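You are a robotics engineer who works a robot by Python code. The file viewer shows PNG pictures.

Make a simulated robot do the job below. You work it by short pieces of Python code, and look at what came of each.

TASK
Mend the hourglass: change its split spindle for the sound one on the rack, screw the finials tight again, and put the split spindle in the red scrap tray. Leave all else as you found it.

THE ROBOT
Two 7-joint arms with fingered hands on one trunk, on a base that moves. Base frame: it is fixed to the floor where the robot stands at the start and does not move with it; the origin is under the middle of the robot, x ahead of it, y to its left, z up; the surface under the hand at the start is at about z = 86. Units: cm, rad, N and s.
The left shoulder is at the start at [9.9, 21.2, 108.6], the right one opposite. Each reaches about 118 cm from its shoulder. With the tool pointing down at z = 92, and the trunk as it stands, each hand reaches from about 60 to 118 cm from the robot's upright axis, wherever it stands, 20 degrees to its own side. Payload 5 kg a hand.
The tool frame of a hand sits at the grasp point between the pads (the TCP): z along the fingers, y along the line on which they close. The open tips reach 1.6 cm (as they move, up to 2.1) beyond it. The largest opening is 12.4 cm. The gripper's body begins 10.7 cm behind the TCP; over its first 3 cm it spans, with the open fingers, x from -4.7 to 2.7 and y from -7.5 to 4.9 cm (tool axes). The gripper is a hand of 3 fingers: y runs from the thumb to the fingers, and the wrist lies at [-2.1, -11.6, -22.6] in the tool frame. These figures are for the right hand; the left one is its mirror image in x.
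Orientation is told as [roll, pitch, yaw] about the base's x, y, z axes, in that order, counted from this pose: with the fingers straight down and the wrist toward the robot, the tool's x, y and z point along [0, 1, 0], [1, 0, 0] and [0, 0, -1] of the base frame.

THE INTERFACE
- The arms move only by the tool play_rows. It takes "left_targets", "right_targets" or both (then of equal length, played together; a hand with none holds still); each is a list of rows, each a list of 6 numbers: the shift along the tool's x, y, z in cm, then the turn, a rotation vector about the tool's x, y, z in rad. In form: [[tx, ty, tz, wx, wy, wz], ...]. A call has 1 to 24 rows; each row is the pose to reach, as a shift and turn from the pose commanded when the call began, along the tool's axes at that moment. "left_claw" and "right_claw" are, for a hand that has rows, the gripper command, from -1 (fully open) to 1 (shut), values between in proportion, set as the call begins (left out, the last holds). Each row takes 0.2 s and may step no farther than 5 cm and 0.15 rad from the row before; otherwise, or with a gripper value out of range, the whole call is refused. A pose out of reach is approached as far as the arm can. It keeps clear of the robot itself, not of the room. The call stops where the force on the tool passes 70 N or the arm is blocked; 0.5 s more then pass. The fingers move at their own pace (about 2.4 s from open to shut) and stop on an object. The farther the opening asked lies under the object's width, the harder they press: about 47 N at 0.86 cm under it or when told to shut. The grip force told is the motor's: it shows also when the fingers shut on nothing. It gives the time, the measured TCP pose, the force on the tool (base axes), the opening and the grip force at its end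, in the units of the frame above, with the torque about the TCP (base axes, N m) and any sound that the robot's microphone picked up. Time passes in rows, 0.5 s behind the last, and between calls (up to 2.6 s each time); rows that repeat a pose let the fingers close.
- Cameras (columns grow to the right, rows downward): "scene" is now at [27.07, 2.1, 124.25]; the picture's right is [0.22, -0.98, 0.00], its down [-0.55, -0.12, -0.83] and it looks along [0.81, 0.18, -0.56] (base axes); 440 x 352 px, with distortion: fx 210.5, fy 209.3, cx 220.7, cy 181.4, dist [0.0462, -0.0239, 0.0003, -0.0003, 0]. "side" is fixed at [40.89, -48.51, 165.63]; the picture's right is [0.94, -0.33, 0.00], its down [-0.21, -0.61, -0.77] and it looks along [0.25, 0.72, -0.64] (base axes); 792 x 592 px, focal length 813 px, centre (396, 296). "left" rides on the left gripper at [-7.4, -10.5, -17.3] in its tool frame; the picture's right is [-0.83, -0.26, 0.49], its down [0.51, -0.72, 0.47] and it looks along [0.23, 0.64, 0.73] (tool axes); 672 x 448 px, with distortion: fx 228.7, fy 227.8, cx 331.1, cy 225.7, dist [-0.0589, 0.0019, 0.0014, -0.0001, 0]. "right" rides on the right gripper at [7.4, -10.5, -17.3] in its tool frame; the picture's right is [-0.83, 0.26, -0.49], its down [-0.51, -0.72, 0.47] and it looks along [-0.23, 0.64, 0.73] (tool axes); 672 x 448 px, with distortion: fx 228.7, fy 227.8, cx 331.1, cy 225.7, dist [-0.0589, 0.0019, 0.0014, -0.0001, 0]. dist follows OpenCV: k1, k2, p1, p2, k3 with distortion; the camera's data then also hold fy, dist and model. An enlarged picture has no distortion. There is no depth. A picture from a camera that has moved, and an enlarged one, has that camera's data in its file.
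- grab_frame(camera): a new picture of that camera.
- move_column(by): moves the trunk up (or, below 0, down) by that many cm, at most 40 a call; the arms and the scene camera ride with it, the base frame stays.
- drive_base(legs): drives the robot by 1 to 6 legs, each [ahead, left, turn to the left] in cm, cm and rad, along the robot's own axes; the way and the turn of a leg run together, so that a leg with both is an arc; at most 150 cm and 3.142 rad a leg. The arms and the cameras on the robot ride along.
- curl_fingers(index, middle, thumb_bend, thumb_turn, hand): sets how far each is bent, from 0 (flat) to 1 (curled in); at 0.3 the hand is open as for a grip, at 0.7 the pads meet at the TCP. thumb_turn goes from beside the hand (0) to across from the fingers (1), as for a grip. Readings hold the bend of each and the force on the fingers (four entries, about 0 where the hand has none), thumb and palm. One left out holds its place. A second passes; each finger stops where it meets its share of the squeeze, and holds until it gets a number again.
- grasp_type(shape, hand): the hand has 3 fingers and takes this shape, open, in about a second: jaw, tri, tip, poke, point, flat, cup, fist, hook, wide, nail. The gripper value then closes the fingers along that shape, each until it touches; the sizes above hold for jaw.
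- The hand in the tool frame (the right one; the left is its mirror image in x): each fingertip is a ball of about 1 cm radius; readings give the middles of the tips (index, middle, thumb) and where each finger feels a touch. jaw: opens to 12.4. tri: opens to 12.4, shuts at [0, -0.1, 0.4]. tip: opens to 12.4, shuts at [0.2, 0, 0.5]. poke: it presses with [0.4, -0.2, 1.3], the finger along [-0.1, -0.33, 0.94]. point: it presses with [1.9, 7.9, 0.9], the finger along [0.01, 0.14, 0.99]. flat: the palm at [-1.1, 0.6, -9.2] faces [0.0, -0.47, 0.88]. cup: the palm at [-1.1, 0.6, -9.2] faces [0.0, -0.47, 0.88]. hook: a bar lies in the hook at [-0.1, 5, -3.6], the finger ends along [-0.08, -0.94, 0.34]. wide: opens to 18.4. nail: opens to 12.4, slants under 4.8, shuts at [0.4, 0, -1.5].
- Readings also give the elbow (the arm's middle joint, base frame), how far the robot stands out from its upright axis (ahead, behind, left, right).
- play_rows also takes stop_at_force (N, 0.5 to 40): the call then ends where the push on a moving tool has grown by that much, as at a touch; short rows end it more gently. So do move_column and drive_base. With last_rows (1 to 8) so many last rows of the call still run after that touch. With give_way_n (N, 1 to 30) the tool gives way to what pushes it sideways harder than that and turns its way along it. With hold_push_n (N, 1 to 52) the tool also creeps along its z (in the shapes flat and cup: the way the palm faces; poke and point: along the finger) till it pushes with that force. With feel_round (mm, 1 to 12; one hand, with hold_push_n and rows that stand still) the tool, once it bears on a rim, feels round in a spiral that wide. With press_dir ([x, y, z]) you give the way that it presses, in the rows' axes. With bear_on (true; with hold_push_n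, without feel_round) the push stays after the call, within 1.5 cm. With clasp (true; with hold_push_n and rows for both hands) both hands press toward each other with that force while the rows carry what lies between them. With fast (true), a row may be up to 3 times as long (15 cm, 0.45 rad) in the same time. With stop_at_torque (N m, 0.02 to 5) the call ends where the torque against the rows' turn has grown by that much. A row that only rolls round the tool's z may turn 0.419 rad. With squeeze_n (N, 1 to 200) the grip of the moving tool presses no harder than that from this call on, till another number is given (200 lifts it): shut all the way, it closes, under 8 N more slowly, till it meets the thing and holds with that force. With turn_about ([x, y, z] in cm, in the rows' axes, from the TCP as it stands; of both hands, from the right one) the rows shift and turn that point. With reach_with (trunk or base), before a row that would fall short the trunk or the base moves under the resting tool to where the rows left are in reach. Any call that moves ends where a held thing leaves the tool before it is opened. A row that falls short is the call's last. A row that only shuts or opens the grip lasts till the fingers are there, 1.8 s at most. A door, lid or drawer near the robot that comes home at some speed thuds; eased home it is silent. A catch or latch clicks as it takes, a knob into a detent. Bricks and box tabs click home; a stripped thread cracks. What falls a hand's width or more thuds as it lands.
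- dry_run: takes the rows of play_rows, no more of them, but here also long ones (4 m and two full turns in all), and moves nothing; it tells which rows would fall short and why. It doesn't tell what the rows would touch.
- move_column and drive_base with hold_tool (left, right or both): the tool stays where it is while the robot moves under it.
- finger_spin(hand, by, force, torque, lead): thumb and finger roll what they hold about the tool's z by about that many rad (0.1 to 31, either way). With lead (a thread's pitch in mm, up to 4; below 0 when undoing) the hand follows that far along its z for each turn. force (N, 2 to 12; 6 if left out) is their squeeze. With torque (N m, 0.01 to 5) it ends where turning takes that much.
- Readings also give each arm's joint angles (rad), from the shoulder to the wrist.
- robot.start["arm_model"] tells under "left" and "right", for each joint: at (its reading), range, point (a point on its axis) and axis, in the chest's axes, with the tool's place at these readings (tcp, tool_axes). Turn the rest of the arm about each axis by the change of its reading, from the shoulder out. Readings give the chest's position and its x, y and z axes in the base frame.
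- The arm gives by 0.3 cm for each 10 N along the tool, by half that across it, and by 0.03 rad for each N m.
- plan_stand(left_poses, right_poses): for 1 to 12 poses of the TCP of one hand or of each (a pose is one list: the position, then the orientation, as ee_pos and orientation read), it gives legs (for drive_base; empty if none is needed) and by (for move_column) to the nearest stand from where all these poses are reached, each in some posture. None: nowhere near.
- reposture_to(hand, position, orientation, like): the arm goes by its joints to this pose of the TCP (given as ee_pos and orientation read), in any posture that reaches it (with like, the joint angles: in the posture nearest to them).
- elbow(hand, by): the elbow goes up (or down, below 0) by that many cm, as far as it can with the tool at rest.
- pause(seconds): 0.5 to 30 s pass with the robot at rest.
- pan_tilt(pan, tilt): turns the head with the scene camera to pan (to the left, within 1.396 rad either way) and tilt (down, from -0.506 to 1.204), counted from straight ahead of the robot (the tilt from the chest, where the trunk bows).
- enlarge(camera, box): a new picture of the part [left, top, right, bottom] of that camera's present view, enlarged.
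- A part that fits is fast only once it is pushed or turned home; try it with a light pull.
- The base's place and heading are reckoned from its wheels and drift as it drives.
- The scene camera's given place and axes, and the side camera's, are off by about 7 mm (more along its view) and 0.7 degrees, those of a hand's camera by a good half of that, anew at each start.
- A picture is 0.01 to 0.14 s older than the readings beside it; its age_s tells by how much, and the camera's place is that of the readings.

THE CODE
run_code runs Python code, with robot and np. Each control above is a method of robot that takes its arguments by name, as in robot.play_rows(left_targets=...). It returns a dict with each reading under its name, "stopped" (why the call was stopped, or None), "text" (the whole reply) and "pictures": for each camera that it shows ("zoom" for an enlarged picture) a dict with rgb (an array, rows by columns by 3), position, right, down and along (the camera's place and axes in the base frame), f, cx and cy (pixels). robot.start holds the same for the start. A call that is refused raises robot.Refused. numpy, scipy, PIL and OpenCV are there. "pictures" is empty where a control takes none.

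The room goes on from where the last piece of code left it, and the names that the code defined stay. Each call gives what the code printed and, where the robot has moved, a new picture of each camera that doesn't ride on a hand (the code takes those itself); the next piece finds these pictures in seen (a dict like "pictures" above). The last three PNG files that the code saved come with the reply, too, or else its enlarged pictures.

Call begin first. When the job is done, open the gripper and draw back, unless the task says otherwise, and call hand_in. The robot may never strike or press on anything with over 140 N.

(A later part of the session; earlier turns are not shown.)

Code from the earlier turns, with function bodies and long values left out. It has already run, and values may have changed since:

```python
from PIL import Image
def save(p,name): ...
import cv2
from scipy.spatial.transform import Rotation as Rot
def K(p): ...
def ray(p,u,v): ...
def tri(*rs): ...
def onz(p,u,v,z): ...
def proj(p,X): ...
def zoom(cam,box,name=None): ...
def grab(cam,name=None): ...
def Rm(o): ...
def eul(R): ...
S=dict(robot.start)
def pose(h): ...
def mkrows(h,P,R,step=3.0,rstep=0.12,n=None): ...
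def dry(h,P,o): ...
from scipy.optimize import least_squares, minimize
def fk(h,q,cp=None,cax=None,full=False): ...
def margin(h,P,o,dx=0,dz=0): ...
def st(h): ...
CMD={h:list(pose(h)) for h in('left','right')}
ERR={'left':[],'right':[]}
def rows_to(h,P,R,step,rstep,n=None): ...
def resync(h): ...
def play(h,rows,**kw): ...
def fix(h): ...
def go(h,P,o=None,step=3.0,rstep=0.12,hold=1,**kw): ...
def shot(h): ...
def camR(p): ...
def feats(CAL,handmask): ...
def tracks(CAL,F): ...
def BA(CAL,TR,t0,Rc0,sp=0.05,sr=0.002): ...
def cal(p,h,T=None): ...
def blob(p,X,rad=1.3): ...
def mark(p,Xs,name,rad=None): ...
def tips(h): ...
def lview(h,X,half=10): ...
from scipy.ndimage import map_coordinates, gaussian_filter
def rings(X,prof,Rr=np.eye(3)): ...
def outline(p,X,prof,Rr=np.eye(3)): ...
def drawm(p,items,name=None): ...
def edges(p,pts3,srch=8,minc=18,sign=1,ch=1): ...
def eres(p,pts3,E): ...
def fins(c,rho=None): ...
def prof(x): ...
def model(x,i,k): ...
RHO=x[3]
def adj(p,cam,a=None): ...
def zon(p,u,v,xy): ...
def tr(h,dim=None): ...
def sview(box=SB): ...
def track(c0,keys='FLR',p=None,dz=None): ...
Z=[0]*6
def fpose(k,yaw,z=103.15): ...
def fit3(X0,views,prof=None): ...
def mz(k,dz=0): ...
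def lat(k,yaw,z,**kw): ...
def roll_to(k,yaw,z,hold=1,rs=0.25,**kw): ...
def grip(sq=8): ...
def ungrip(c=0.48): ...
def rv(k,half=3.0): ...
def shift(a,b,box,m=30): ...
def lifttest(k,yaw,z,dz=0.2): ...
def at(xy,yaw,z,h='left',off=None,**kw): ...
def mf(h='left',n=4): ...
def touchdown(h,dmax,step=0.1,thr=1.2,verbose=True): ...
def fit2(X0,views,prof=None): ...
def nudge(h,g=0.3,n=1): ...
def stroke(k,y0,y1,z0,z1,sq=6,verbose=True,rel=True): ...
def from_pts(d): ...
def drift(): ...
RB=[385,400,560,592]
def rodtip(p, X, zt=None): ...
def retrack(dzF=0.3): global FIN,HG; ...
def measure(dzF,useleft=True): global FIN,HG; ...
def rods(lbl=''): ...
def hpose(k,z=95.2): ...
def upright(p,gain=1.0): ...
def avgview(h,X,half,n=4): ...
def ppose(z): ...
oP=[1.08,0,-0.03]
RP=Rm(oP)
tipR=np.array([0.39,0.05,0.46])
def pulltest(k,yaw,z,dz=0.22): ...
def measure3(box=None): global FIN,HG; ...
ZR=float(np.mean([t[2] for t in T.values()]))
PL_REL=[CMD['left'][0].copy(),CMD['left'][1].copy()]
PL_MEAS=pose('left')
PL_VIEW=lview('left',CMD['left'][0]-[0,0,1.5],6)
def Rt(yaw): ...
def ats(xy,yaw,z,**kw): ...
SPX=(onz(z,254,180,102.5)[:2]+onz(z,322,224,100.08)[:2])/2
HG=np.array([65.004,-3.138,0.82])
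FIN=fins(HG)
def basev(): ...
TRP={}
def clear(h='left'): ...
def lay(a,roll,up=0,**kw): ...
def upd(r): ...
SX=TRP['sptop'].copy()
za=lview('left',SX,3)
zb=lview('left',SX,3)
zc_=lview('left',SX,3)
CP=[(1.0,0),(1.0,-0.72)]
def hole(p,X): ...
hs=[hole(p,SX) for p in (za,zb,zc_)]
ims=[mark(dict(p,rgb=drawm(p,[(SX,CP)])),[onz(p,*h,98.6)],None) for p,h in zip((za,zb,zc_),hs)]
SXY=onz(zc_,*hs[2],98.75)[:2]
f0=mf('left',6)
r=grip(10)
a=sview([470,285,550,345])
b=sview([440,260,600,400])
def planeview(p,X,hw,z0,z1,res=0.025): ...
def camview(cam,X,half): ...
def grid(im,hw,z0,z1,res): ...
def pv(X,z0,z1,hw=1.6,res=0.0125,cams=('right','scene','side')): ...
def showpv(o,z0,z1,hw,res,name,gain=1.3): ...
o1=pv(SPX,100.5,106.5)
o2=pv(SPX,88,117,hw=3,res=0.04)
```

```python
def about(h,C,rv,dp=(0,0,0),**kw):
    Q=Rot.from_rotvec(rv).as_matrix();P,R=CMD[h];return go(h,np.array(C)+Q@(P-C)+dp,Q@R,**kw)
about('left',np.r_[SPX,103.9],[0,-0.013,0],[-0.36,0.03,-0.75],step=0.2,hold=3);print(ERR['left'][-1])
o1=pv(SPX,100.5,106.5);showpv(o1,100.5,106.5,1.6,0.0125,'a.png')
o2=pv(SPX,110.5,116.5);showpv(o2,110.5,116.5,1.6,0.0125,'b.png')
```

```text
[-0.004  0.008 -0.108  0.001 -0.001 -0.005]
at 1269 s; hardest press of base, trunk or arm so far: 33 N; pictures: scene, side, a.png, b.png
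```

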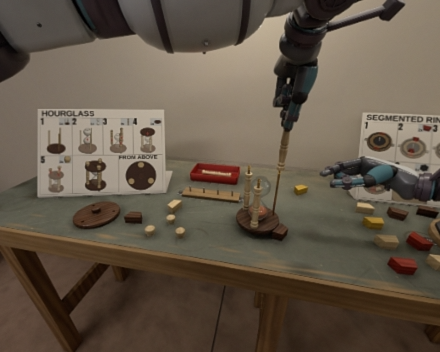

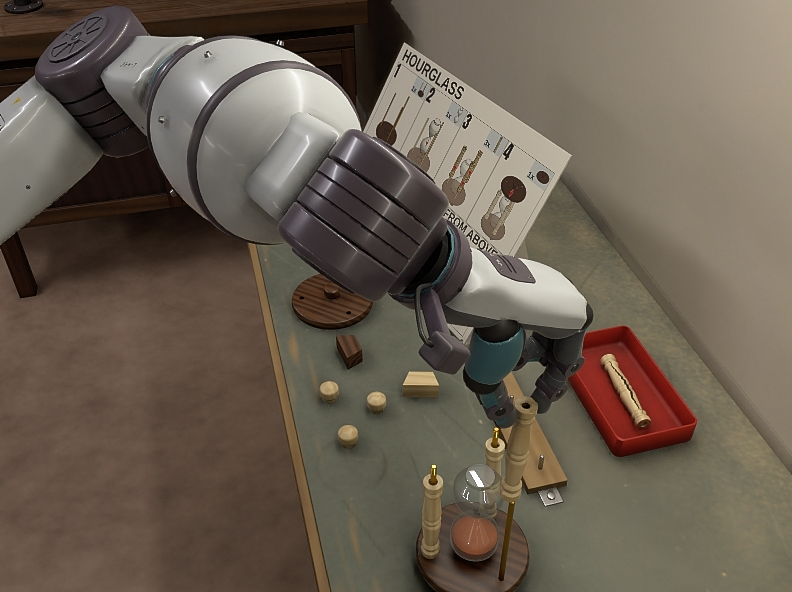

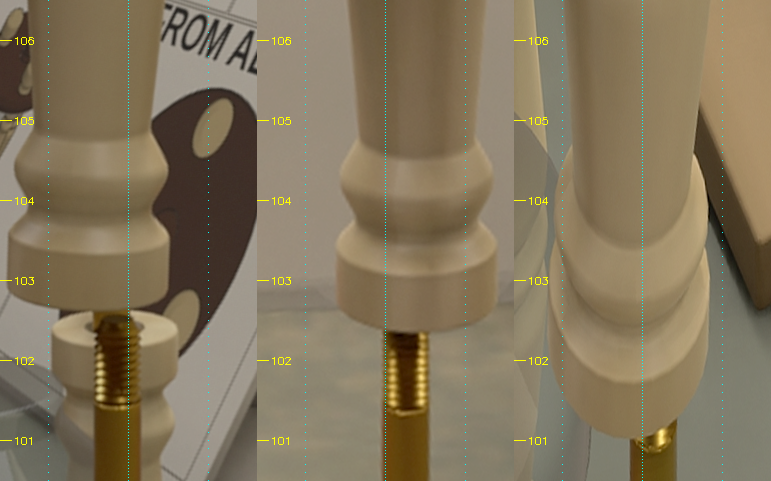

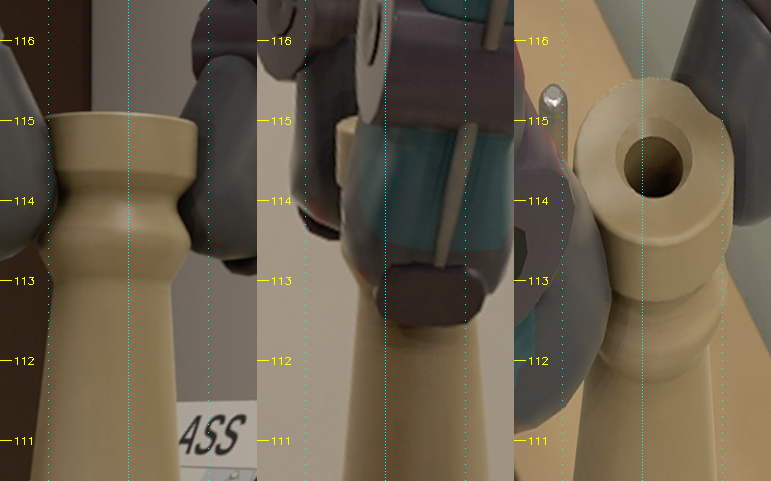

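```python
def span(im,row,res,hw,kind='wood',n=6):
    a=im[row-n:row+n+1].astype(float).mean(0);g=gaussian_filter(a,(1,0))
    return g
def ctr(im,z,z1,res,hw,r,c0=0,srch=0.6,nz=0.15):
    # centre of a vertical band of half width r, by the colour edges at both sides
    i0,i1=int((z1-z-nz)/res),int((z1-z+nz)/res)+1
    a=gaussian_filter(im[i0:i1].astype(float),(0,1.2,0));G=np.linalg.norm(np.gradient(a,axis=1).mean(0),axis=1);G=np.sqrt(G)
    s=np.arange(len(G))*res-hw;best=(-1,0,0)
    for rr in np.arange(r-0.05,r+0.051,0.01):
        cs=np.arange(c0-srch,c0+srch,0.005);v=np.interp(cs-rr,s,G,0,0)*np.interp(cs+rr,s,G,0,0);k=np.argmax(v)
        if v[k]>best[0]: best=(v[k],cs[k],rr)
    return best[1]
def spmeas(zb,show=None):
    o=pv(SPX,100.5,106.5,hw=2,cams=('right','scene'));ds=[]
    for im,e,p in o:
        ds.append((ctr(im,zb+0.3,106.5,0.0125,2,1.0,0,0.8),ctr(im,100.9,106.5,0.0125,2,0.29,0,0.5)))
    if show: showpv(o,100.5,106.5,2,0.0125,show)
    d=np.linalg.solve(np.array([x[1][:2] for x in o]),[a-b for a,b in ds]);return d,np.round(ds,2)
go('left',CMD['left'][0]+[0,0,0.6],step=0.15,hold=2)
for i in range(4):
    print(S['clock'],spmeas(103.5,'a.png'),S['left_fingertips'][0],S['left_fingertips'][2],S['left_touch'],S['left_orientation']);play('left',[Z]*12)
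```

```text
1270.7 (array([-0.391, -0.062]), array([[-0.5 , -0.13],
       [ 0.39,  0.26]])) [-0.2, 1.78, 0.49] [-0.02, -1.66, 0.19] [[-0.26, 0.97, 0.5], None, [-0.17, -0.89, 0.43]] [-0.001, -0.065, 0.145]
1273.2 (array([-0.384, -0.053]), array([[-0.49, -0.13],
       [ 0.38,  0.26]])) [-0.2, 1.78, 0.49] [-0.02, -1.66, 0.19] [[-0.25, 1.03, 0.46], None, [-0.16, -0.93, 0.38]] [-0.001, -0.065, 0.145]
1275.7 (array([-0.289, -0.126]), array([[-0.38, -0.13],
       [ 0.43,  0.26]])) [-0.24, 1.54, 0.54] [-0.02, -1.66, 0.19] [[-0.23, 0.83, 0.47], None, [-0.36, -0.94, 0.4]] [-0.001, -0.065, 0.145]
1278.2 (array([-0.183, -0.013]), array([[-0.31, -0.13],
       [ 0.3 ,  0.26]])) [-0.34, 1.51, 0.52] [-0.02, -1.66, 0.19] [[-0.3, 0.94, 0.39], None, [-0.27, -1.01, 0.48]] [-0.001, -0.065, 0.145]
at 1281 s; hardest press of base, trunk or arm so far: 33 N; pictures: scene, side, a.png
```

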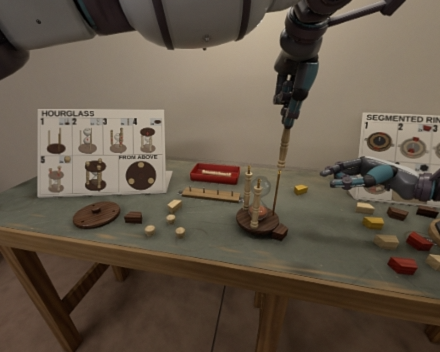

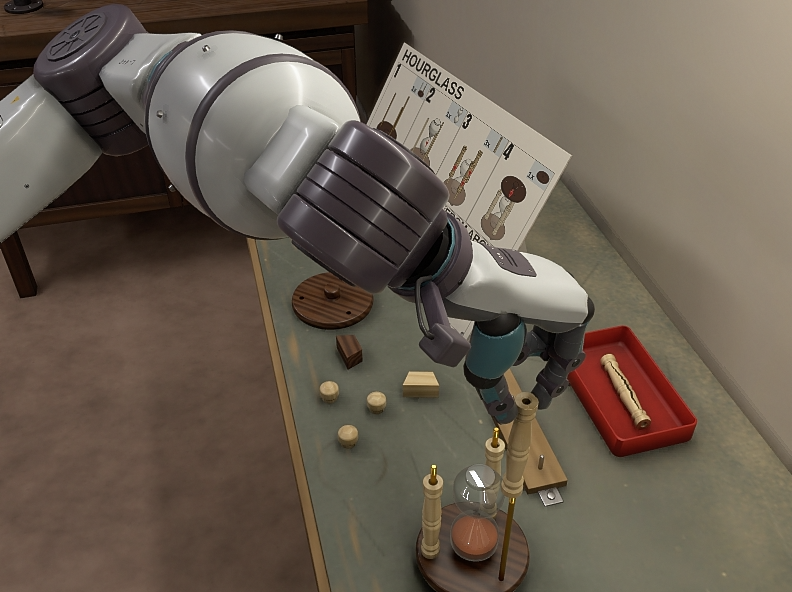

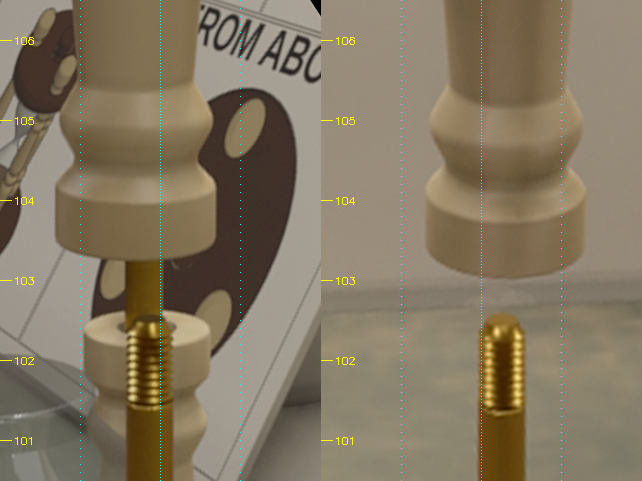

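```python
f0=mf('left',4)
zb=103.55
for i in range(5):
    d,ds=spmeas(zb);print(i,zb,d)
    if np.linalg.norm(d)<0.12 and zb<102.9: break
    dz=min(0.35,max(0,zb-102.85));go('left',CMD['left'][0]+np.r_[-0.85*d,-dz],step=0.15,hold=1);zb-=dz
if np.linalg.norm(d)<0.2:
    for k in range(6):
        go('left',CMD['left'][0]-[0,0,0.3],step=0.15,hold=3);zb-=0.3;f=np.array(S['left_mean force'])-f0;print(round(zb,2),f)
        if f[2]>1.3: break
print(S['left_touch'])
o2=pv(SPX,88,117,hw=3,res=0.04);showpv(o2,88,117,3,0.04,'b.png')
o1=pv(SPX,98.5,104.5);showpv(o1,98.5,104.5,1.6,0.0125,'a.png')
```

```text
0 103.55 [-0.286 -0.096]
1 103.2 [-0.073  0.059]
2 102.85000000000001 [ 0.096 -0.134]
3 102.85 [ 0.004 -0.087]
102.55 [ 0.14  0.33 -0.42]
102.25 [ 0.45 -0.04 -0.47]
101.95 [ 0.08  0.33 -0.51]
101.65 [-0.02 -0.16  0.15]
101.35 [ 0.08  0.4  -0.05]
101.05 [ 0.09 -0.21 -0.38]
[[-0.24, 0.85, 0.53], None, [-0.22, -0.94, 0.37]]
at 1291 s; hardest press of base, trunk or arm so far: 33 N; pictures: scene, side, b.png, a.png
```

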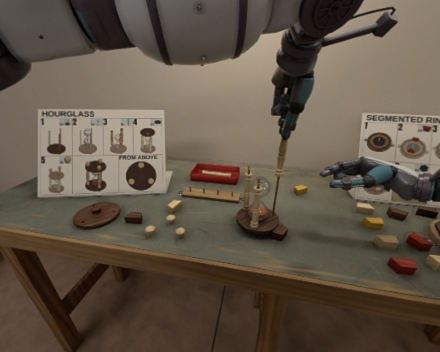

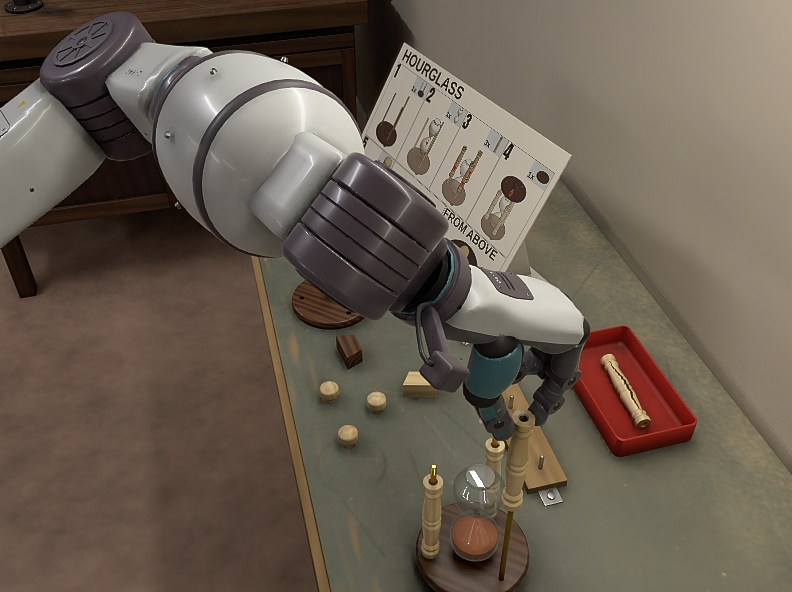

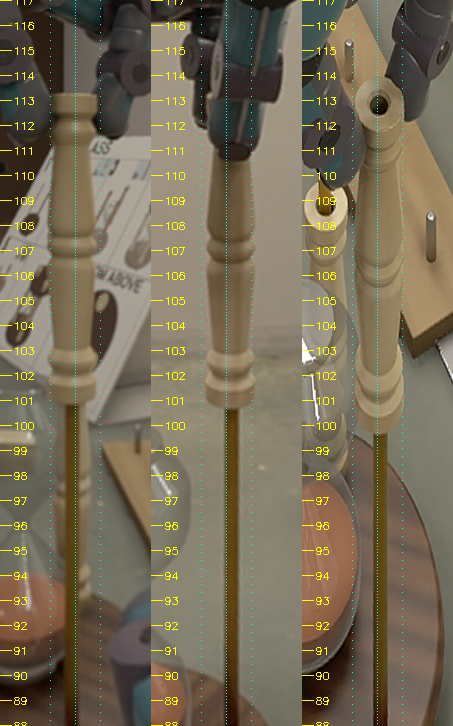

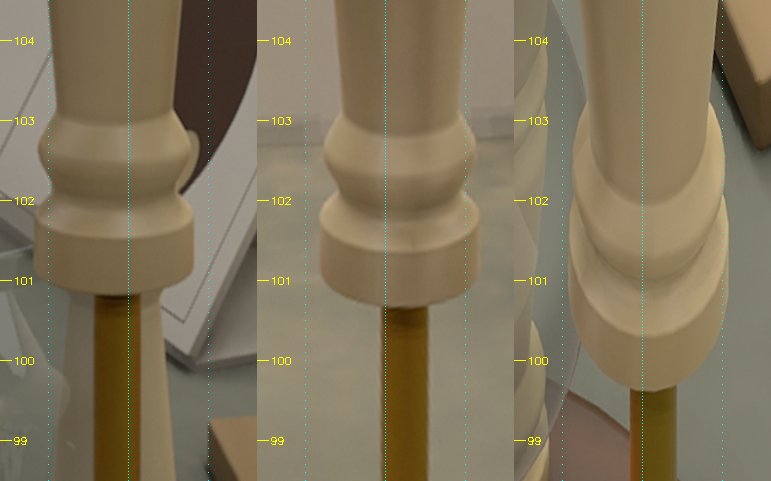

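```python
f0=mf('left',4);b0=basev();uv=proj(b0,np.r_[FIN['L'][:2],94]).astype(int);z0=CMD['left'][0][2];print(z0)
okk=True
for dz in (1,2,3.5,5,7,9,10.5,11.5,12.3):
    go('left',np.r_[CMD['left'][0][:2],z0-dz],step=0.25,hold=3);f=np.array(S['left_mean force'])-f0;b=basev()
    sh=shift(b0,b,(uv[0]-35,max(0,uv[1]-35),uv[0]+35,uv[1]+35),25);print(dz,f,ERR['left'][-1][:3],sh,S['left_touch'])
    if f[2]>1.3 or np.linalg.norm(sh[0])>8: okk=False;break
if okk: touchdown('left',1.2,0.15,thr=1.0)
o2=pv(SPX,86,105,hw=3,res=0.03);showpv(o2,86,105,3,0.03,'b.png')
```

```text
113.13805658837121
1 [-0.57  0.38 -0.16] [0.031 0.143 0.002] (array([0, 0]), 0.99) [[-0.35, 0.89, 0.57], None, [-0.26, -0.84, 0.41]]
2 [-0.55  0.21  0.14] [ 0.101  0.033 -0.038] (array([0, 0]), 0.99) [[-0.26, 0.86, 0.48], None, [-0.21, -0.93, 0.37]]
3.5 [-0.51  0.21  0.08] [ 0.091  0.003 -0.088] (array([0, 0]), 0.99) [[-0.25, 0.82, 0.55], None, [-0.18, -0.9, 0.41]]
5 [-0.97  0.48  0.07] [ 0.011  0.043 -0.168] (array([0, 0]), 0.99) [[-0.37, 0.88, 0.41], None, [-0.26, -0.97, 0.44]]
7 [-0.81  0.12 -0.05] [-0.059  0.123 -0.108] (array([0, 0]), 0.98) [[-0.31, 1.02, 0.37], None, [-0.3, -0.9, 0.43]]
9 [-0.4   0.4  -0.08] [-0.009  0.023 -0.178] (array([0, 0]), 0.96) [[-0.26, 0.85, 0.4], None, [-0.29, -0.99, 0.42]]
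10.5 [-0.29  0.26 -0.21] [-0.009  0.083 -0.118] (array([0, 0]), 0.94) [[-0.29, 0.92, 0.4], None, [-0.29, -0.88, 0.37]]
11.5 [-0.5   0.2  -0.13] [ 0.061  0.123 -0.208] (array([1, 0]), 0.92) [[-0.34, 0.8, 0.38], None, [-0.29, -0.89, 0.44]]
12.3 [-0.2   0.32  0.53] [-0.069 -0.037 -0.188] (array([ 1, -1]), 0.9) [[-0.33, 0.83, 0.39], None, [-0.12, -0.92, 0.38]]
100.69 [-0.03 -0.15 -0.39] | 100.54 [-0.52  0.34  0.27] | 100.39 [-0.35 -0.08  0.01] | 100.24 [-0.2   0.15 -0.12] | 100.09 [-0.23 -0.02  1.72] | touch
at 1316 s; hardest press of base, trunk or arm so far: 33 N; pictures: scene, side, b.png
```

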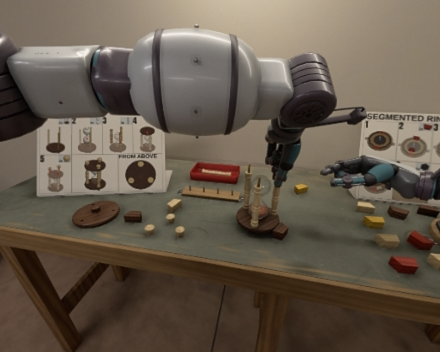

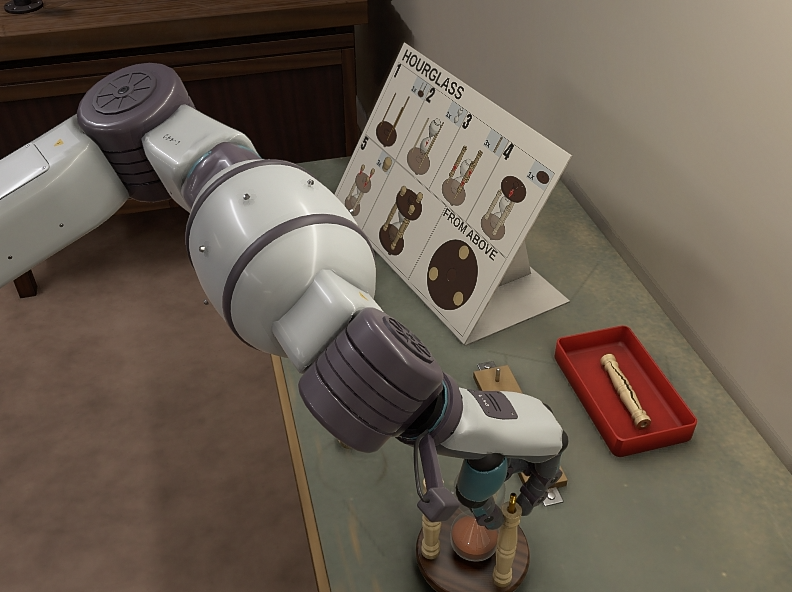

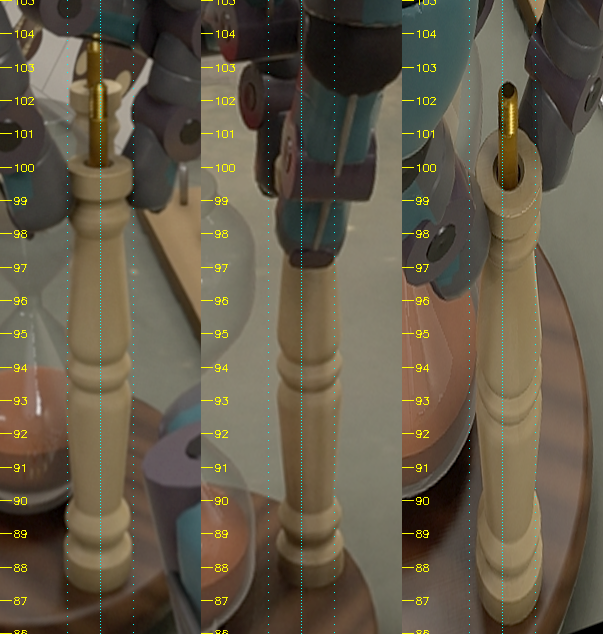

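```python
go('left',CMD['left'][0]+[0,0,0.08])
play('left',[Z]*4,left_claw=0.5)
go('left',CMD['left'][0]+[0,0,5],step=0.6);go('left',CMD['left'][0]+[0,0,5],step=1.5)
at(np.array([62,20]),-0.4,111,hold=2,left_claw=0.42);nudge('left',0.4)
s,e=measure3();print(HG,e);save(s,'b.png');HGb=HG.copy()
go('left',PL_REL[0]+[0,0,8],PL_REL[1],hold=2);print(ERR['left'][-1]);nudge('left',0.4)
go('left',PL_REL[0]+[0,0,3],hold=2,step=1.5);print(ERR['left'][-1]);nudge('left',0.3)
go('left',PL_REL[0]+[0,0,0.15],hold=2,step=0.6);print(ERR['left'][-1],PL_MEAS[0]-PL_REL[0])
z=lview('left',CMD['left'][0]-[0,0,1.65],6)
Image.fromarray(np.hstack([PL_VIEW['rgb'],z['rgb']])).save('a.png');print(shift(PL_VIEW,z,(270,140,420,260)),z['f'],PL_VIEW['f'])
```

```text
[65.02  -3.155  0.825] 0.007328861235649242
[-0.109  0.118  0.07  -0.001  0.001 -0.001]
[-0.079 -0.092 -0.15   0.     0.001 -0.001]
[-0.029  0.068  0.1   -0.001 -0.    -0.   ] [0.041 0.068 0.12 ]
(array([-6, -8]), 0.96) 802.6 796.3
at 1331 s; hardest press of base, trunk or arm so far: 33 N; pictures: scene, side, b.png, a.png
```

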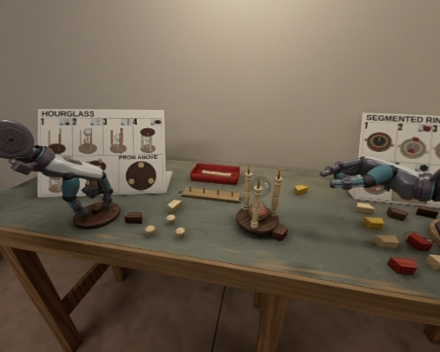

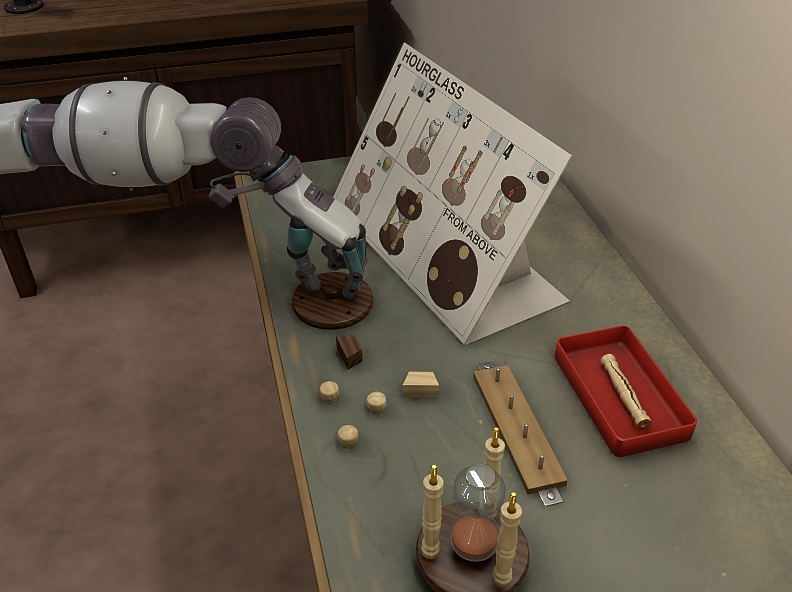

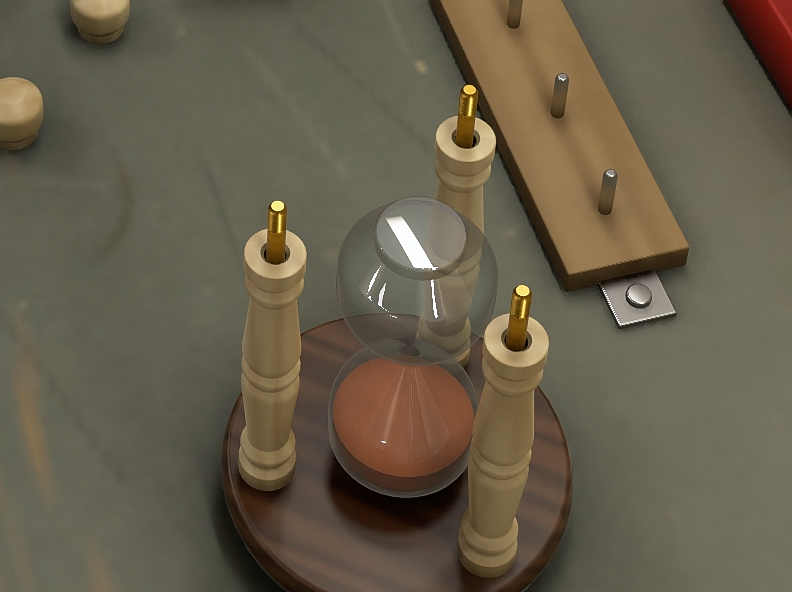

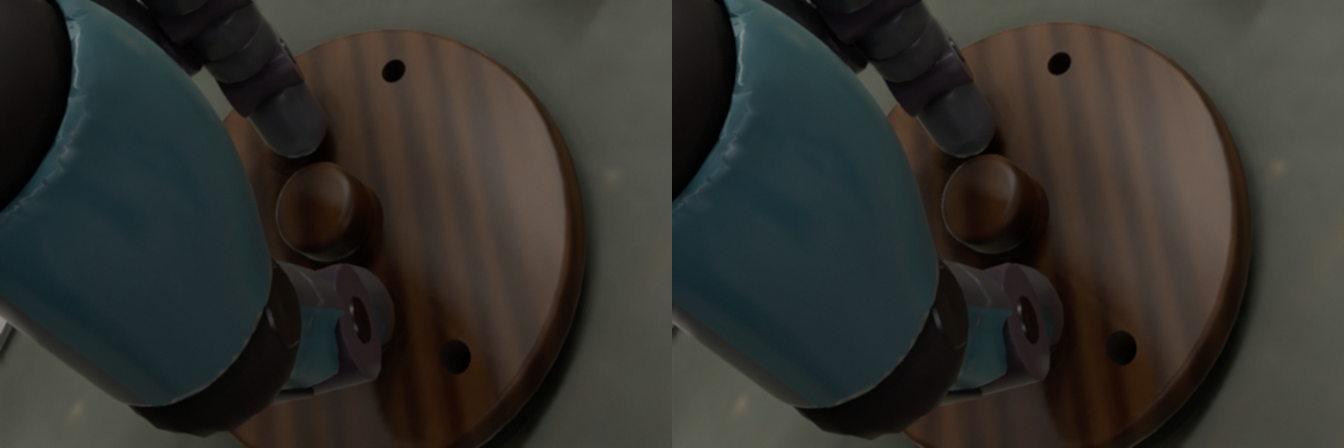

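```python
play('left',[[0.03,0.3,0.02,0,0,0]]*3)
r=grip(12);st('left');print(r.get('left_touch'))
P=CMD['left'][0].copy();go('left',P+[0,0,1.0],step=0.15,hold=2);go('left',P+[0,0,21],step=1.5);nudge('left',0.3)
at(np.array([63,15]),-0.6,110,step=1.5);KN=np.array([HG[0]-0.05,HG[1]-0.05,103.4]);at(KN,-0.62,109.5,step=1.2,hold=2);nudge('left',0.4)
at(KN,-0.62,107.2,step=0.6,hold=2);print(ERR['left'][-1]);nudge('left',0.3);print(S['left_touch'])
s=sview([400,370,560,540]);save(s,'b.png')
zr=lview('right',np.r_[HG[:2],103.5],6);zc=camview('scene',np.r_[HG[:2],103.5],6);zl_=lview('left',np.r_[HG[:2],105.5],6.5)
Image.fromarray(np.hstack([zr['rgb'],zl_['rgb']])).save('a.png');save(zc,'c.png')
```

```text
left pos [62.5, 43.88, 89.11] ori [-0.001, 0.001, -0.6] F [-0.2, 0.4, 2.0] T [-0.03, -0.06, 0.01] w 1.75 ff 5.5 tips [[-0.25, 1.58, 0.46], [1.23, -0.41, -6.91], [-0.03, -2.33, 0.33]] q [2.185, 1.328, -1.518, 1.749, 1.712, -0.981, -0.222]
[[-0.39, 1.16, 0.79], None, [-0.03, -1.51, 0.39]]
[-0.029  0.027 -0.03   0.002  0.006  0.   ]
[[-0.24, 0.92, 0.56], None, [-0.05, -1.36, 0.25]]
at 1349 s; hardest press of base, trunk or arm so far: 33 N; pictures: scene, side, b.png, a.png, c.png
```

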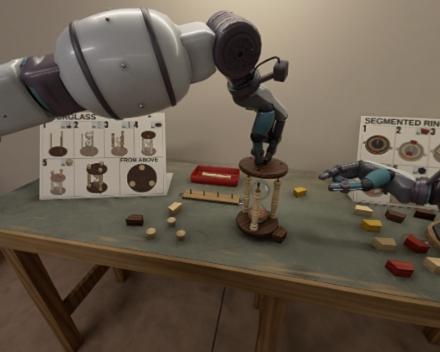

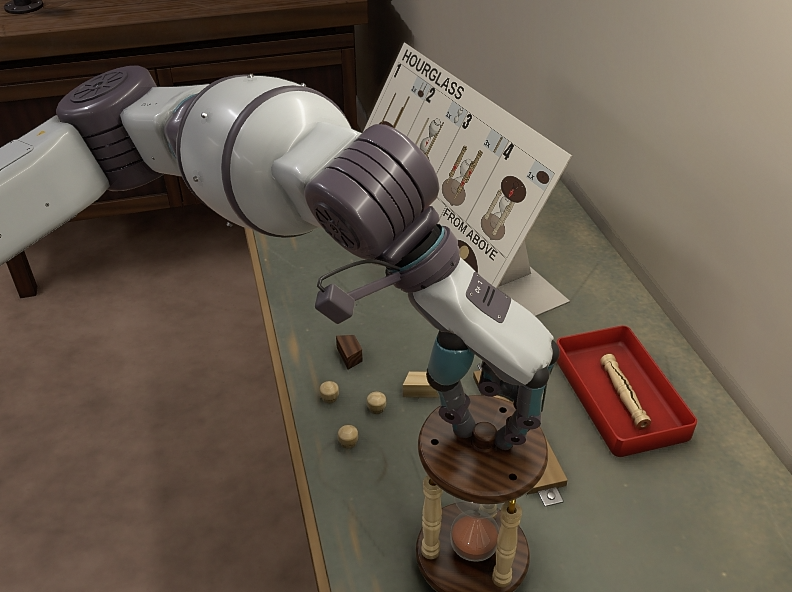

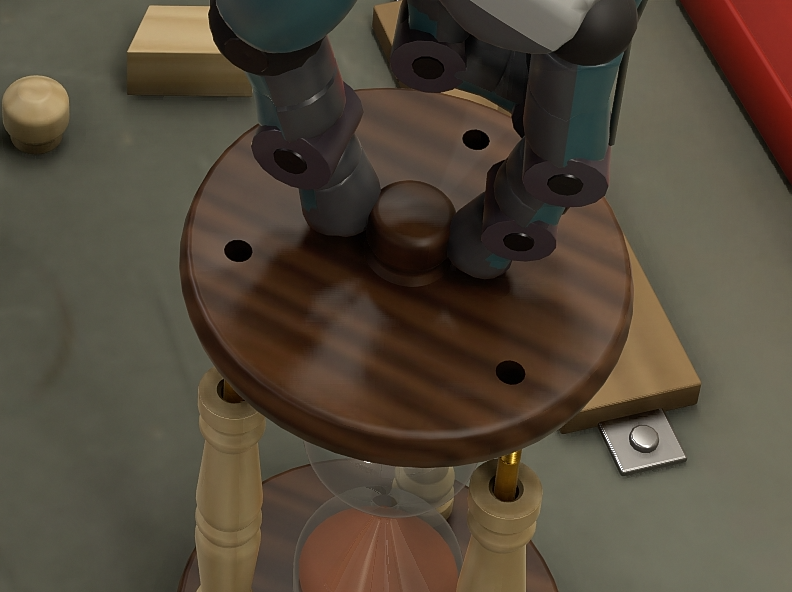

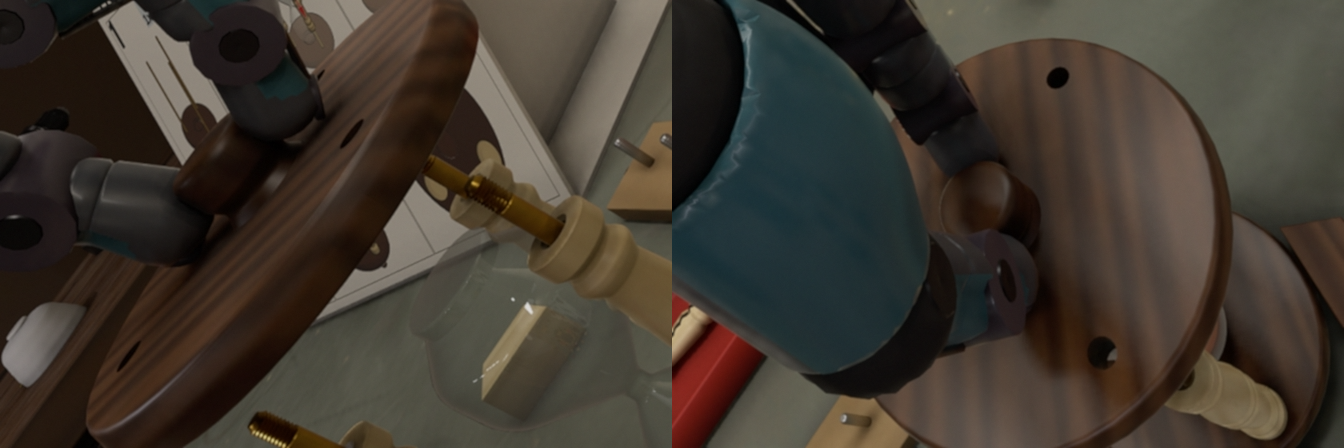

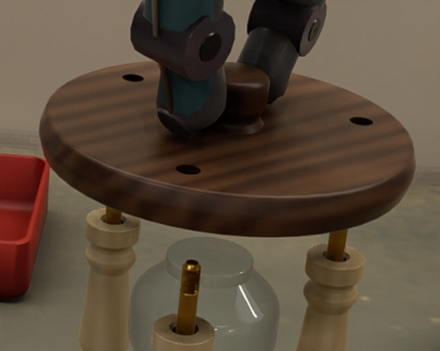

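```python
def dark(p,u,v,rad):
    g=gaussian_filter(p['rgb'][...,0].astype(float),0.7);yy,xx=np.mgrid[:g.shape[0],:g.shape[1]]
    w=np.hypot(xx-u,yy-v)<rad;lo=np.percentile(g[w],1);hi=np.percentile(g[w],70)
    m=((g<lo+0.5*(hi-lo))&w).astype('u1');n,l,s_,c=cv2.connectedComponentsWithStats(m);k=1+np.argmax(s_[1:,4]);return c[k]
def refcam(p,obs):
    # shift the camera so that known points fall on their pixels
    f=lambda a:np.concatenate([proj(dict(p,position=p['position']+a[0]*p['right']+a[1]*p['down']),X)-uv for X,uv in obs])
    r=least_squares(f,[0,0]);a=r.x;print('ref',a,r.fun);return dict(p,position=p['position']+a[0]*p['right']+a[1]*p['down'])
RT={k:np.r_[FIN[k][:2],ZR] for k in 'FLR'}
zr2=refcam(zr,[(RT['R'],(475,183)),(RT['L'],(254,419))]);zc2=refcam(zc,[(RT['L'],(192,263))])
AH={'F':0,'L':2*np.pi/3,'R':-2*np.pi/3}
def holes(x): 
    Q=Rot.from_rotvec([x[4],x[5],0]).as_matrix()
    return {k:x[:3]+Q@np.array([RHO*np.cos(x[3]+a),RHO*np.sin(x[3]+a),0]) for k,a in AH.items()}
def fitplate(obs,x0):
    r=least_squares(lambda x:np.concatenate([(proj(p,holes(x)[k])-uv)*np.linalg.norm(x[:3]-p['position'])/p['f'] for p,k,uv in obs]),x0);return r.x,np.abs(r.fun).max()
ob=[(s,'F',dark(s,475,139,22)),(s,'L',dark(s,238,250,22)),(s,'R',dark(s,510,372,22)),(zr2,'R',dark(zr,351,133,20)),(zr2,'L',dark(zr,128,356,20)),(zc2,'F',dark(zc,132,77,17)),(zc2,'R',dark(zc,362,121,17)),(zc2,'L',dark(zc,188,169,17))]
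print([o[2] for o in ob])
xp,e=fitplate(ob,np.r_[HG[:2],105.7,HG[2],0,0]);print(xp,e,HG)
for k in 'FLR': print(k,holes(xp)[k]-RT[k])
```

```text
ref [ 0.125 -0.153] [-2.063 -0.807  2.11   0.825]
ref [-0.083  0.004] [-0.  0.]
[array([475.482, 139.362]), array([237.922, 250.461]), array([509.953, 372.286]), array([351.224, 133.745]), array([128.277, 355.59 ]), array([132.5  ,  77.552]), array([361.068, 120.829]), array([187.652, 168.927])]
[ 65.004  -3.18  105.538   0.728   0.022   0.023] 0.05903164092184607 [65.02  -3.155  0.825]
F [ 0.297 -0.344  3.062]
L [0.105 0.405 3.207]
R [-0.452 -0.136  2.954]
at 1349 s; hardest press of base, trunk or arm so far: 33 N; pictures: none, as the robot has not moved
```

```python
dR=zr2['position']-zr['position'];dC=zc2['position']-zc['position']
def platemeas(x0,show=False):
    X=np.r_[HG[:2],x0[2]-1.5]
    s=sview([400,370,560,540]);zr=lview('right',X,6.3);zc=camview('scene',X,6)
    zr=dict(zr,position=zr['position']+dR)
    Lt=rodtip(zc,RT['L']);zc=dict(zc,position=zc['position']+dC)
    ob=[]
    for p,ks in((s,'FLR'),(zr,'RL'),(zc,'FLR')):
        for k in ks:
            Xk=holes(x0)[k];u,v=proj(p,Xk);ob.append((p,k,dark(p,u,v,0.62*p['f']/np.linalg.norm(Xk-p['position']))))
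    x,e=fitplate(ob,x0)
    if show:
        A=[mark(p,list(holes(x).values())+list(RT.values()),None) for p in (s,zr,zc)]
        for im,n in zip(A,'abc'): Image.fromarray(im).save(n+'.png')
    return x,e
def platecorr(xp,dz,g=1.0):
    rv=g*np.array([-xp[4],-xp[5],HG[2]-xp[3]]);dp=np.r_[g*(HG[:2]-xp[:2]),-dz]
    about('left',xp[:3],rv,dp,step=0.2,rstep=0.02,hold=2)
    return xp+np.r_[dp,rv[2],rv[0],rv[1]]
for dz in (0.3,0.5,0.35):
    x0=platecorr(xp,dz,0.9);xp,e=platemeas(x0,True);print(xp,round(e,3),[np.round((holes(xp)[k]-RT[k]),2) for k in 'FLR'])
```

```text
[ 65.041  -3.277 105.207   0.813   0.004  -0.003] 0.053 [array([ 0.06, -0.16,  2.76]), array([ 0.03, -0.07,  2.73]), array([-0.03, -0.14,  2.73])]
[ 64.984  -3.115 104.695   0.819   0.003  -0.003] 0.067 [array([-0.02,  0.02,  2.25]), array([-0.03,  0.06,  2.22]), array([-0.06,  0.03,  2.22])]
[ 65.034  -3.187 104.371   0.846  -0.008   0.005] 0.057 [array([-0.06,  0.04,  1.86]), array([-0.01, -0.13,  1.92]), array([ 0.11, -0.  ,  1.93])]
at 1352 s; hardest press of base, trunk or arm so far: 33 N; pictures: scene, side, a.png, b.png, c.png
```

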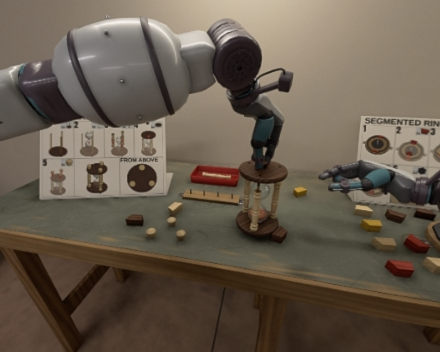

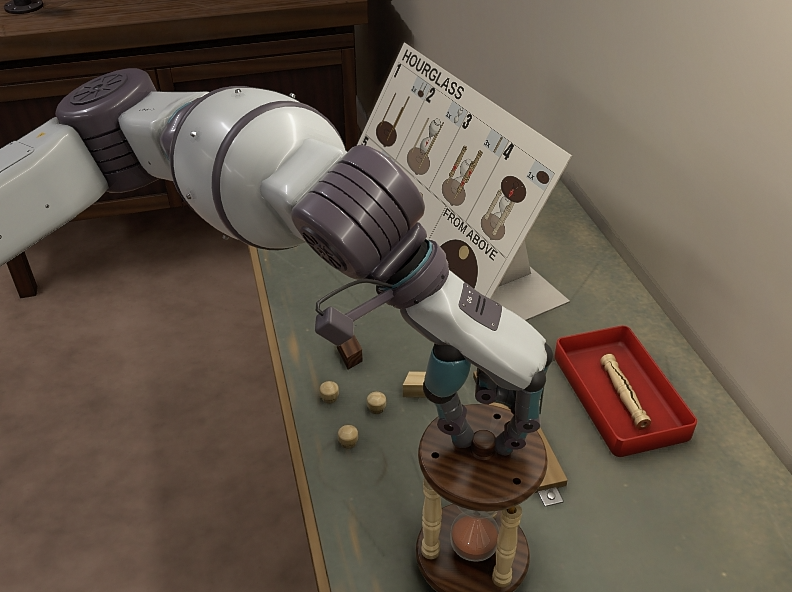

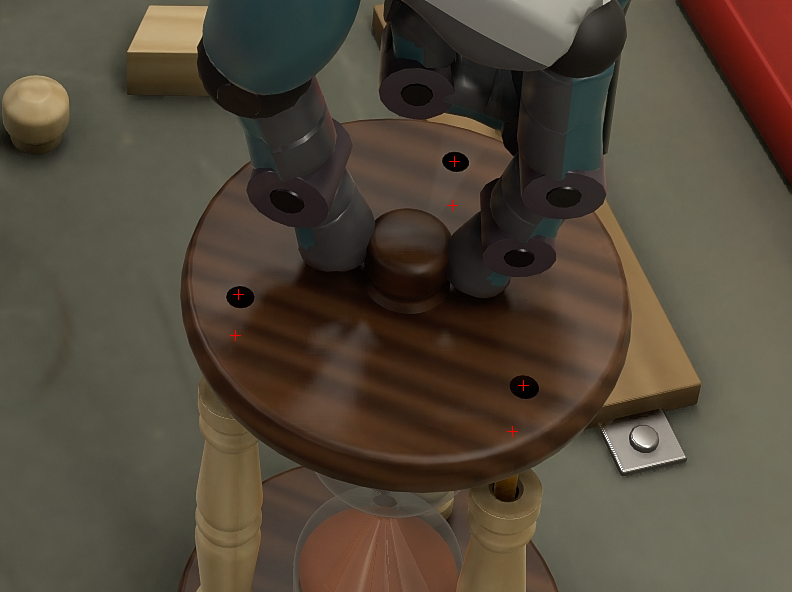

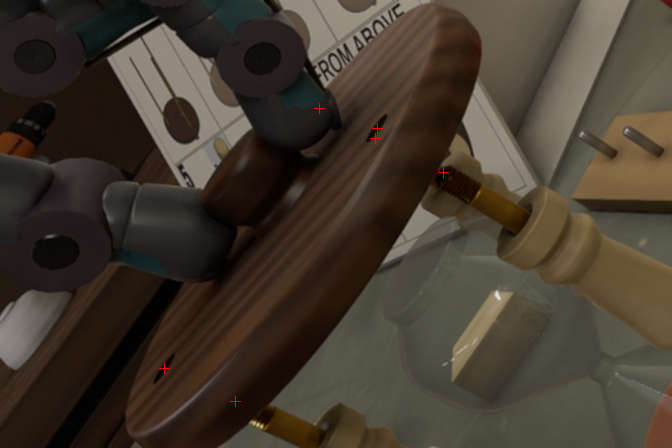

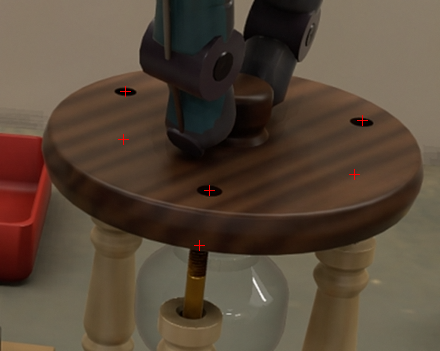

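```python
f0=mf('left',5)
x0=platecorr(xp,0.12,0.6);xp,e=platemeas(x0);print(xp,e)
x0=platecorr(xp,0.12,0.5);okk=True
for i in range(5):
    go('left',CMD['left'][0]-[0,0,0.2],step=0.1,hold=4);f=np.array(S['left_mean force'])-f0;x0=x0-[0,0,0.2,0,0,0];xp,e=platemeas(x0,True);print(i,f,xp,round(e,2))
    if f[2]>1.2 or np.hypot(*xp[4:])>0.035: okk=False;break
    x0=xp
if okk:
    for i in range(4):
        go('left',CMD['left'][0]-[0,0,0.3],step=0.1,hold=4);f=np.array(S['left_mean force'])-f0;print(f)
        if f[2]>1.0: okk=False;break
    if okk: touchdown('left',0.9,0.12,thr=1.5)
    save(sview(RB),'a.png');Image.fromarray(upright(lview('right',np.r_[HG[:2],100.5],6.5),1.4)).save('b.png');save(camview('scene',np.r_[HG[:2],100.5],6),'c.png')
```

```text
[ 64.98   -3.197 104.264   0.834   0.001  -0.003] 0.05370377441513144
0 [-0.13  0.27  0.  ] [ 64.982  -3.21  103.871   0.825   0.001   0.006] 0.05
1 [ 0.23  0.38 -0.05] [ 64.994  -3.214 103.699   0.825   0.001   0.006] 0.05
2 [ 0.08 -0.09  0.09] [ 65.028  -3.168 103.472   0.801   0.005   0.008] 0.06
3 [-0.4   0.07 -0.22] [ 65.03   -3.163 103.34    0.802   0.005   0.008] 0.06
4 [-0.23 -0.21  0.46] [ 65.025  -3.193 103.138   0.818   0.004   0.007] 0.06
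[ 0.26 -0.13 -0.24]
[-0.25  0.04 -0.13]
[-0.04  0.08  0.24]
[-0.1   0.24  0.  ]
103.93 [-0.14  0.09 -0.11] | 103.81 [-0.29 -0.16 -0.29] | 103.69 [-0.23 -0.25 -0.35] | 103.57 [ 0.09 -0.04  1.18] | 103.45 [-0.08  0.17  3.2 ] | touch
at 1375 s; hardest press of base, trunk or arm so far: 33 N; pictures: scene, side, a.png, b.png, c.png
```

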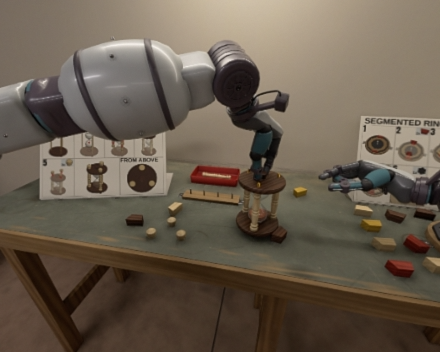

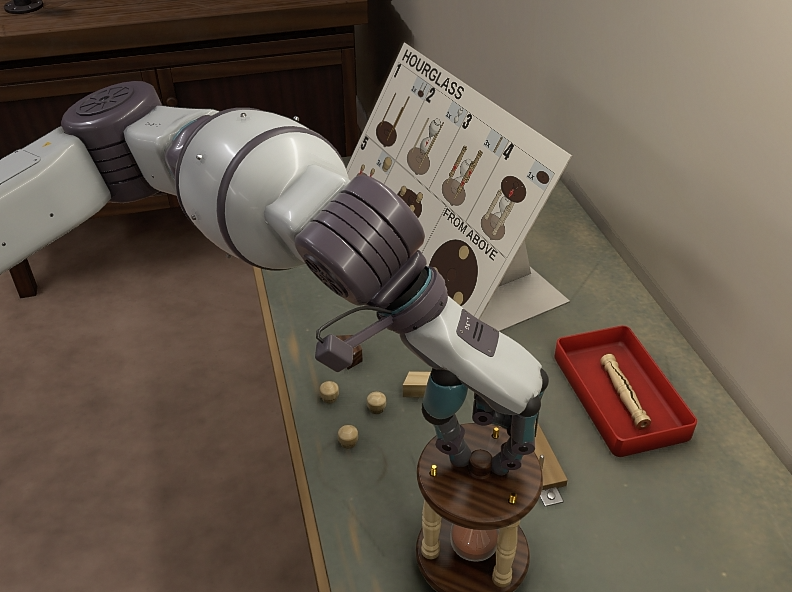

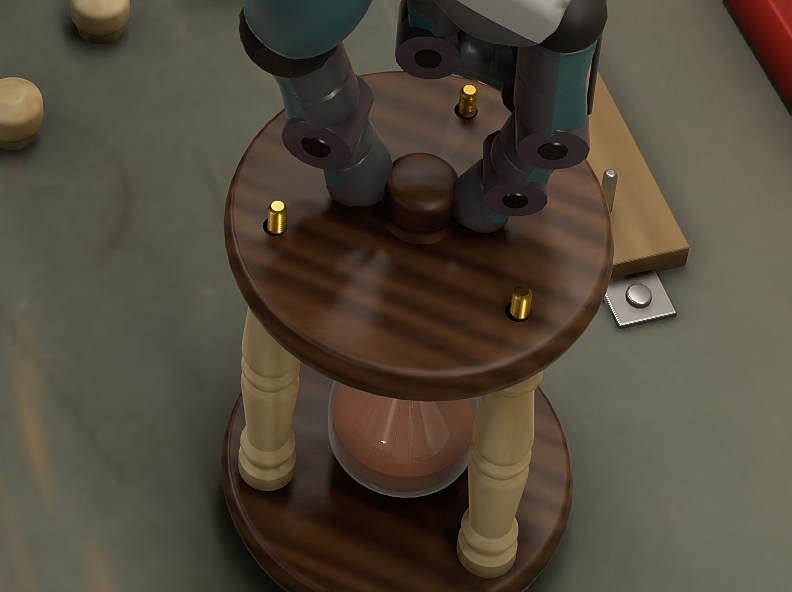

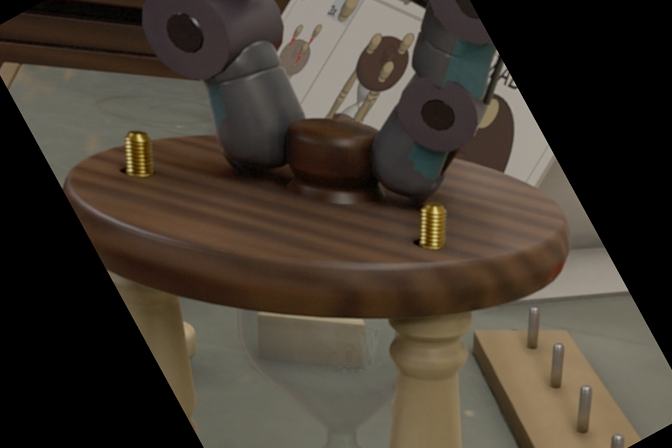

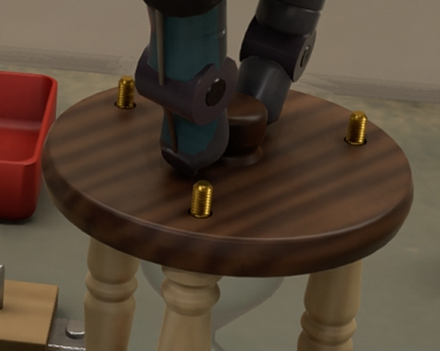

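```python
go('left',CMD['left'][0]+[0,0,0.1])
about('left',np.r_[HG[0]-0.05,HG[1]-0.03,103],[0,0,0.2],rstep=0.04,hold=2)
play('left',[Z]*4,left_claw=0.45)
go('left',CMD['left'][0]+[0,0,3.5],step=0.7);at(np.array([60,12]),-0.5,111,hold=2);nudge('left',0.4)
HG=HG+[0,0,0.18];FIN=fins(HG);s,e=measure3();print(HG,e);save(s,'a.png')
r=upd(robot.grasp_type(shape='poke',hand='right'));play('right',[Z]*6)
go('right',[66,-18,110],oP,hold=2);nudge('right',0.5);print(S['right_elbow'],S['right_fingertips'])
def ppose(z): return np.r_[HG[0]-0.2,HG[1]-0.3,z]-RP@tipR
go('right',ppose(108)+[0,-4,0],oP,hold=2);nudge('right',0.4)
go('right',ppose(106),oP,hold=2,step=1);nudge('right',0.3);go('right',ppose(104.9),oP,hold=2,step=0.5);nudge('right',0.3);print(ERR['right'][-3:])
touchdown('right',1.5,0.15,thr=8.0);st('right');print(S.get('right_touch'),S['right_elbow'])
print(pose('right')[0]+pose('right')[1]@np.array(S['right_touch'][0]))
save(camview('scene',np.r_[HG[:2],103.5],7),'b.png')
```

```text
[65.016 -3.191  0.864] 0.014798094211784019
[18.42, -64.06, 110.42] [[0.4, 0.11, 0.34], [-1.33, -0.43, -5.69], [0.93, -0.44, -5.0]]
[array([ 0.021, -0.081,  0.237, -0.001,  0.001, -0.002]), array([-0.039, -0.161, -0.143, -0.001,  0.003, -0.002]), array([-0.169, -0.081, -0.023, -0.001,  0.001, -0.002])]
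104.62 [-0.02 -0.12  0.08] | 104.47 [-0.07  0.07  0.07] | 104.32 [ 0.46 -0.46  2.71] | 104.17 [0.45 0.33 4.84] | 104.02 [0.86 0.29 8.71] | touch
right pos [64.62, -4.17, 104.46] ori [1.084, -0.002, -0.031] F [0.8, 0.5, 9.6] T [0.04, -0.05, -0.02] w 0.0 ff 0.0 tips [[0.4, 0.15, 0.41], [-1.33, -0.43, -5.69], [0.84, -0.54, -5.02]] q [2.129, 1.016, -1.449, 2.016, -1.904, 0.49, -1.515]
[[-0.35, 0.36, 1.32], None, None] [25.9, -59.67, 109.31]
[ 65.013  -3.179 103.534]
at 1401 s; hardest press of base, trunk or arm so far: 33 N; pictures: scene, side, a.png, b.png
```

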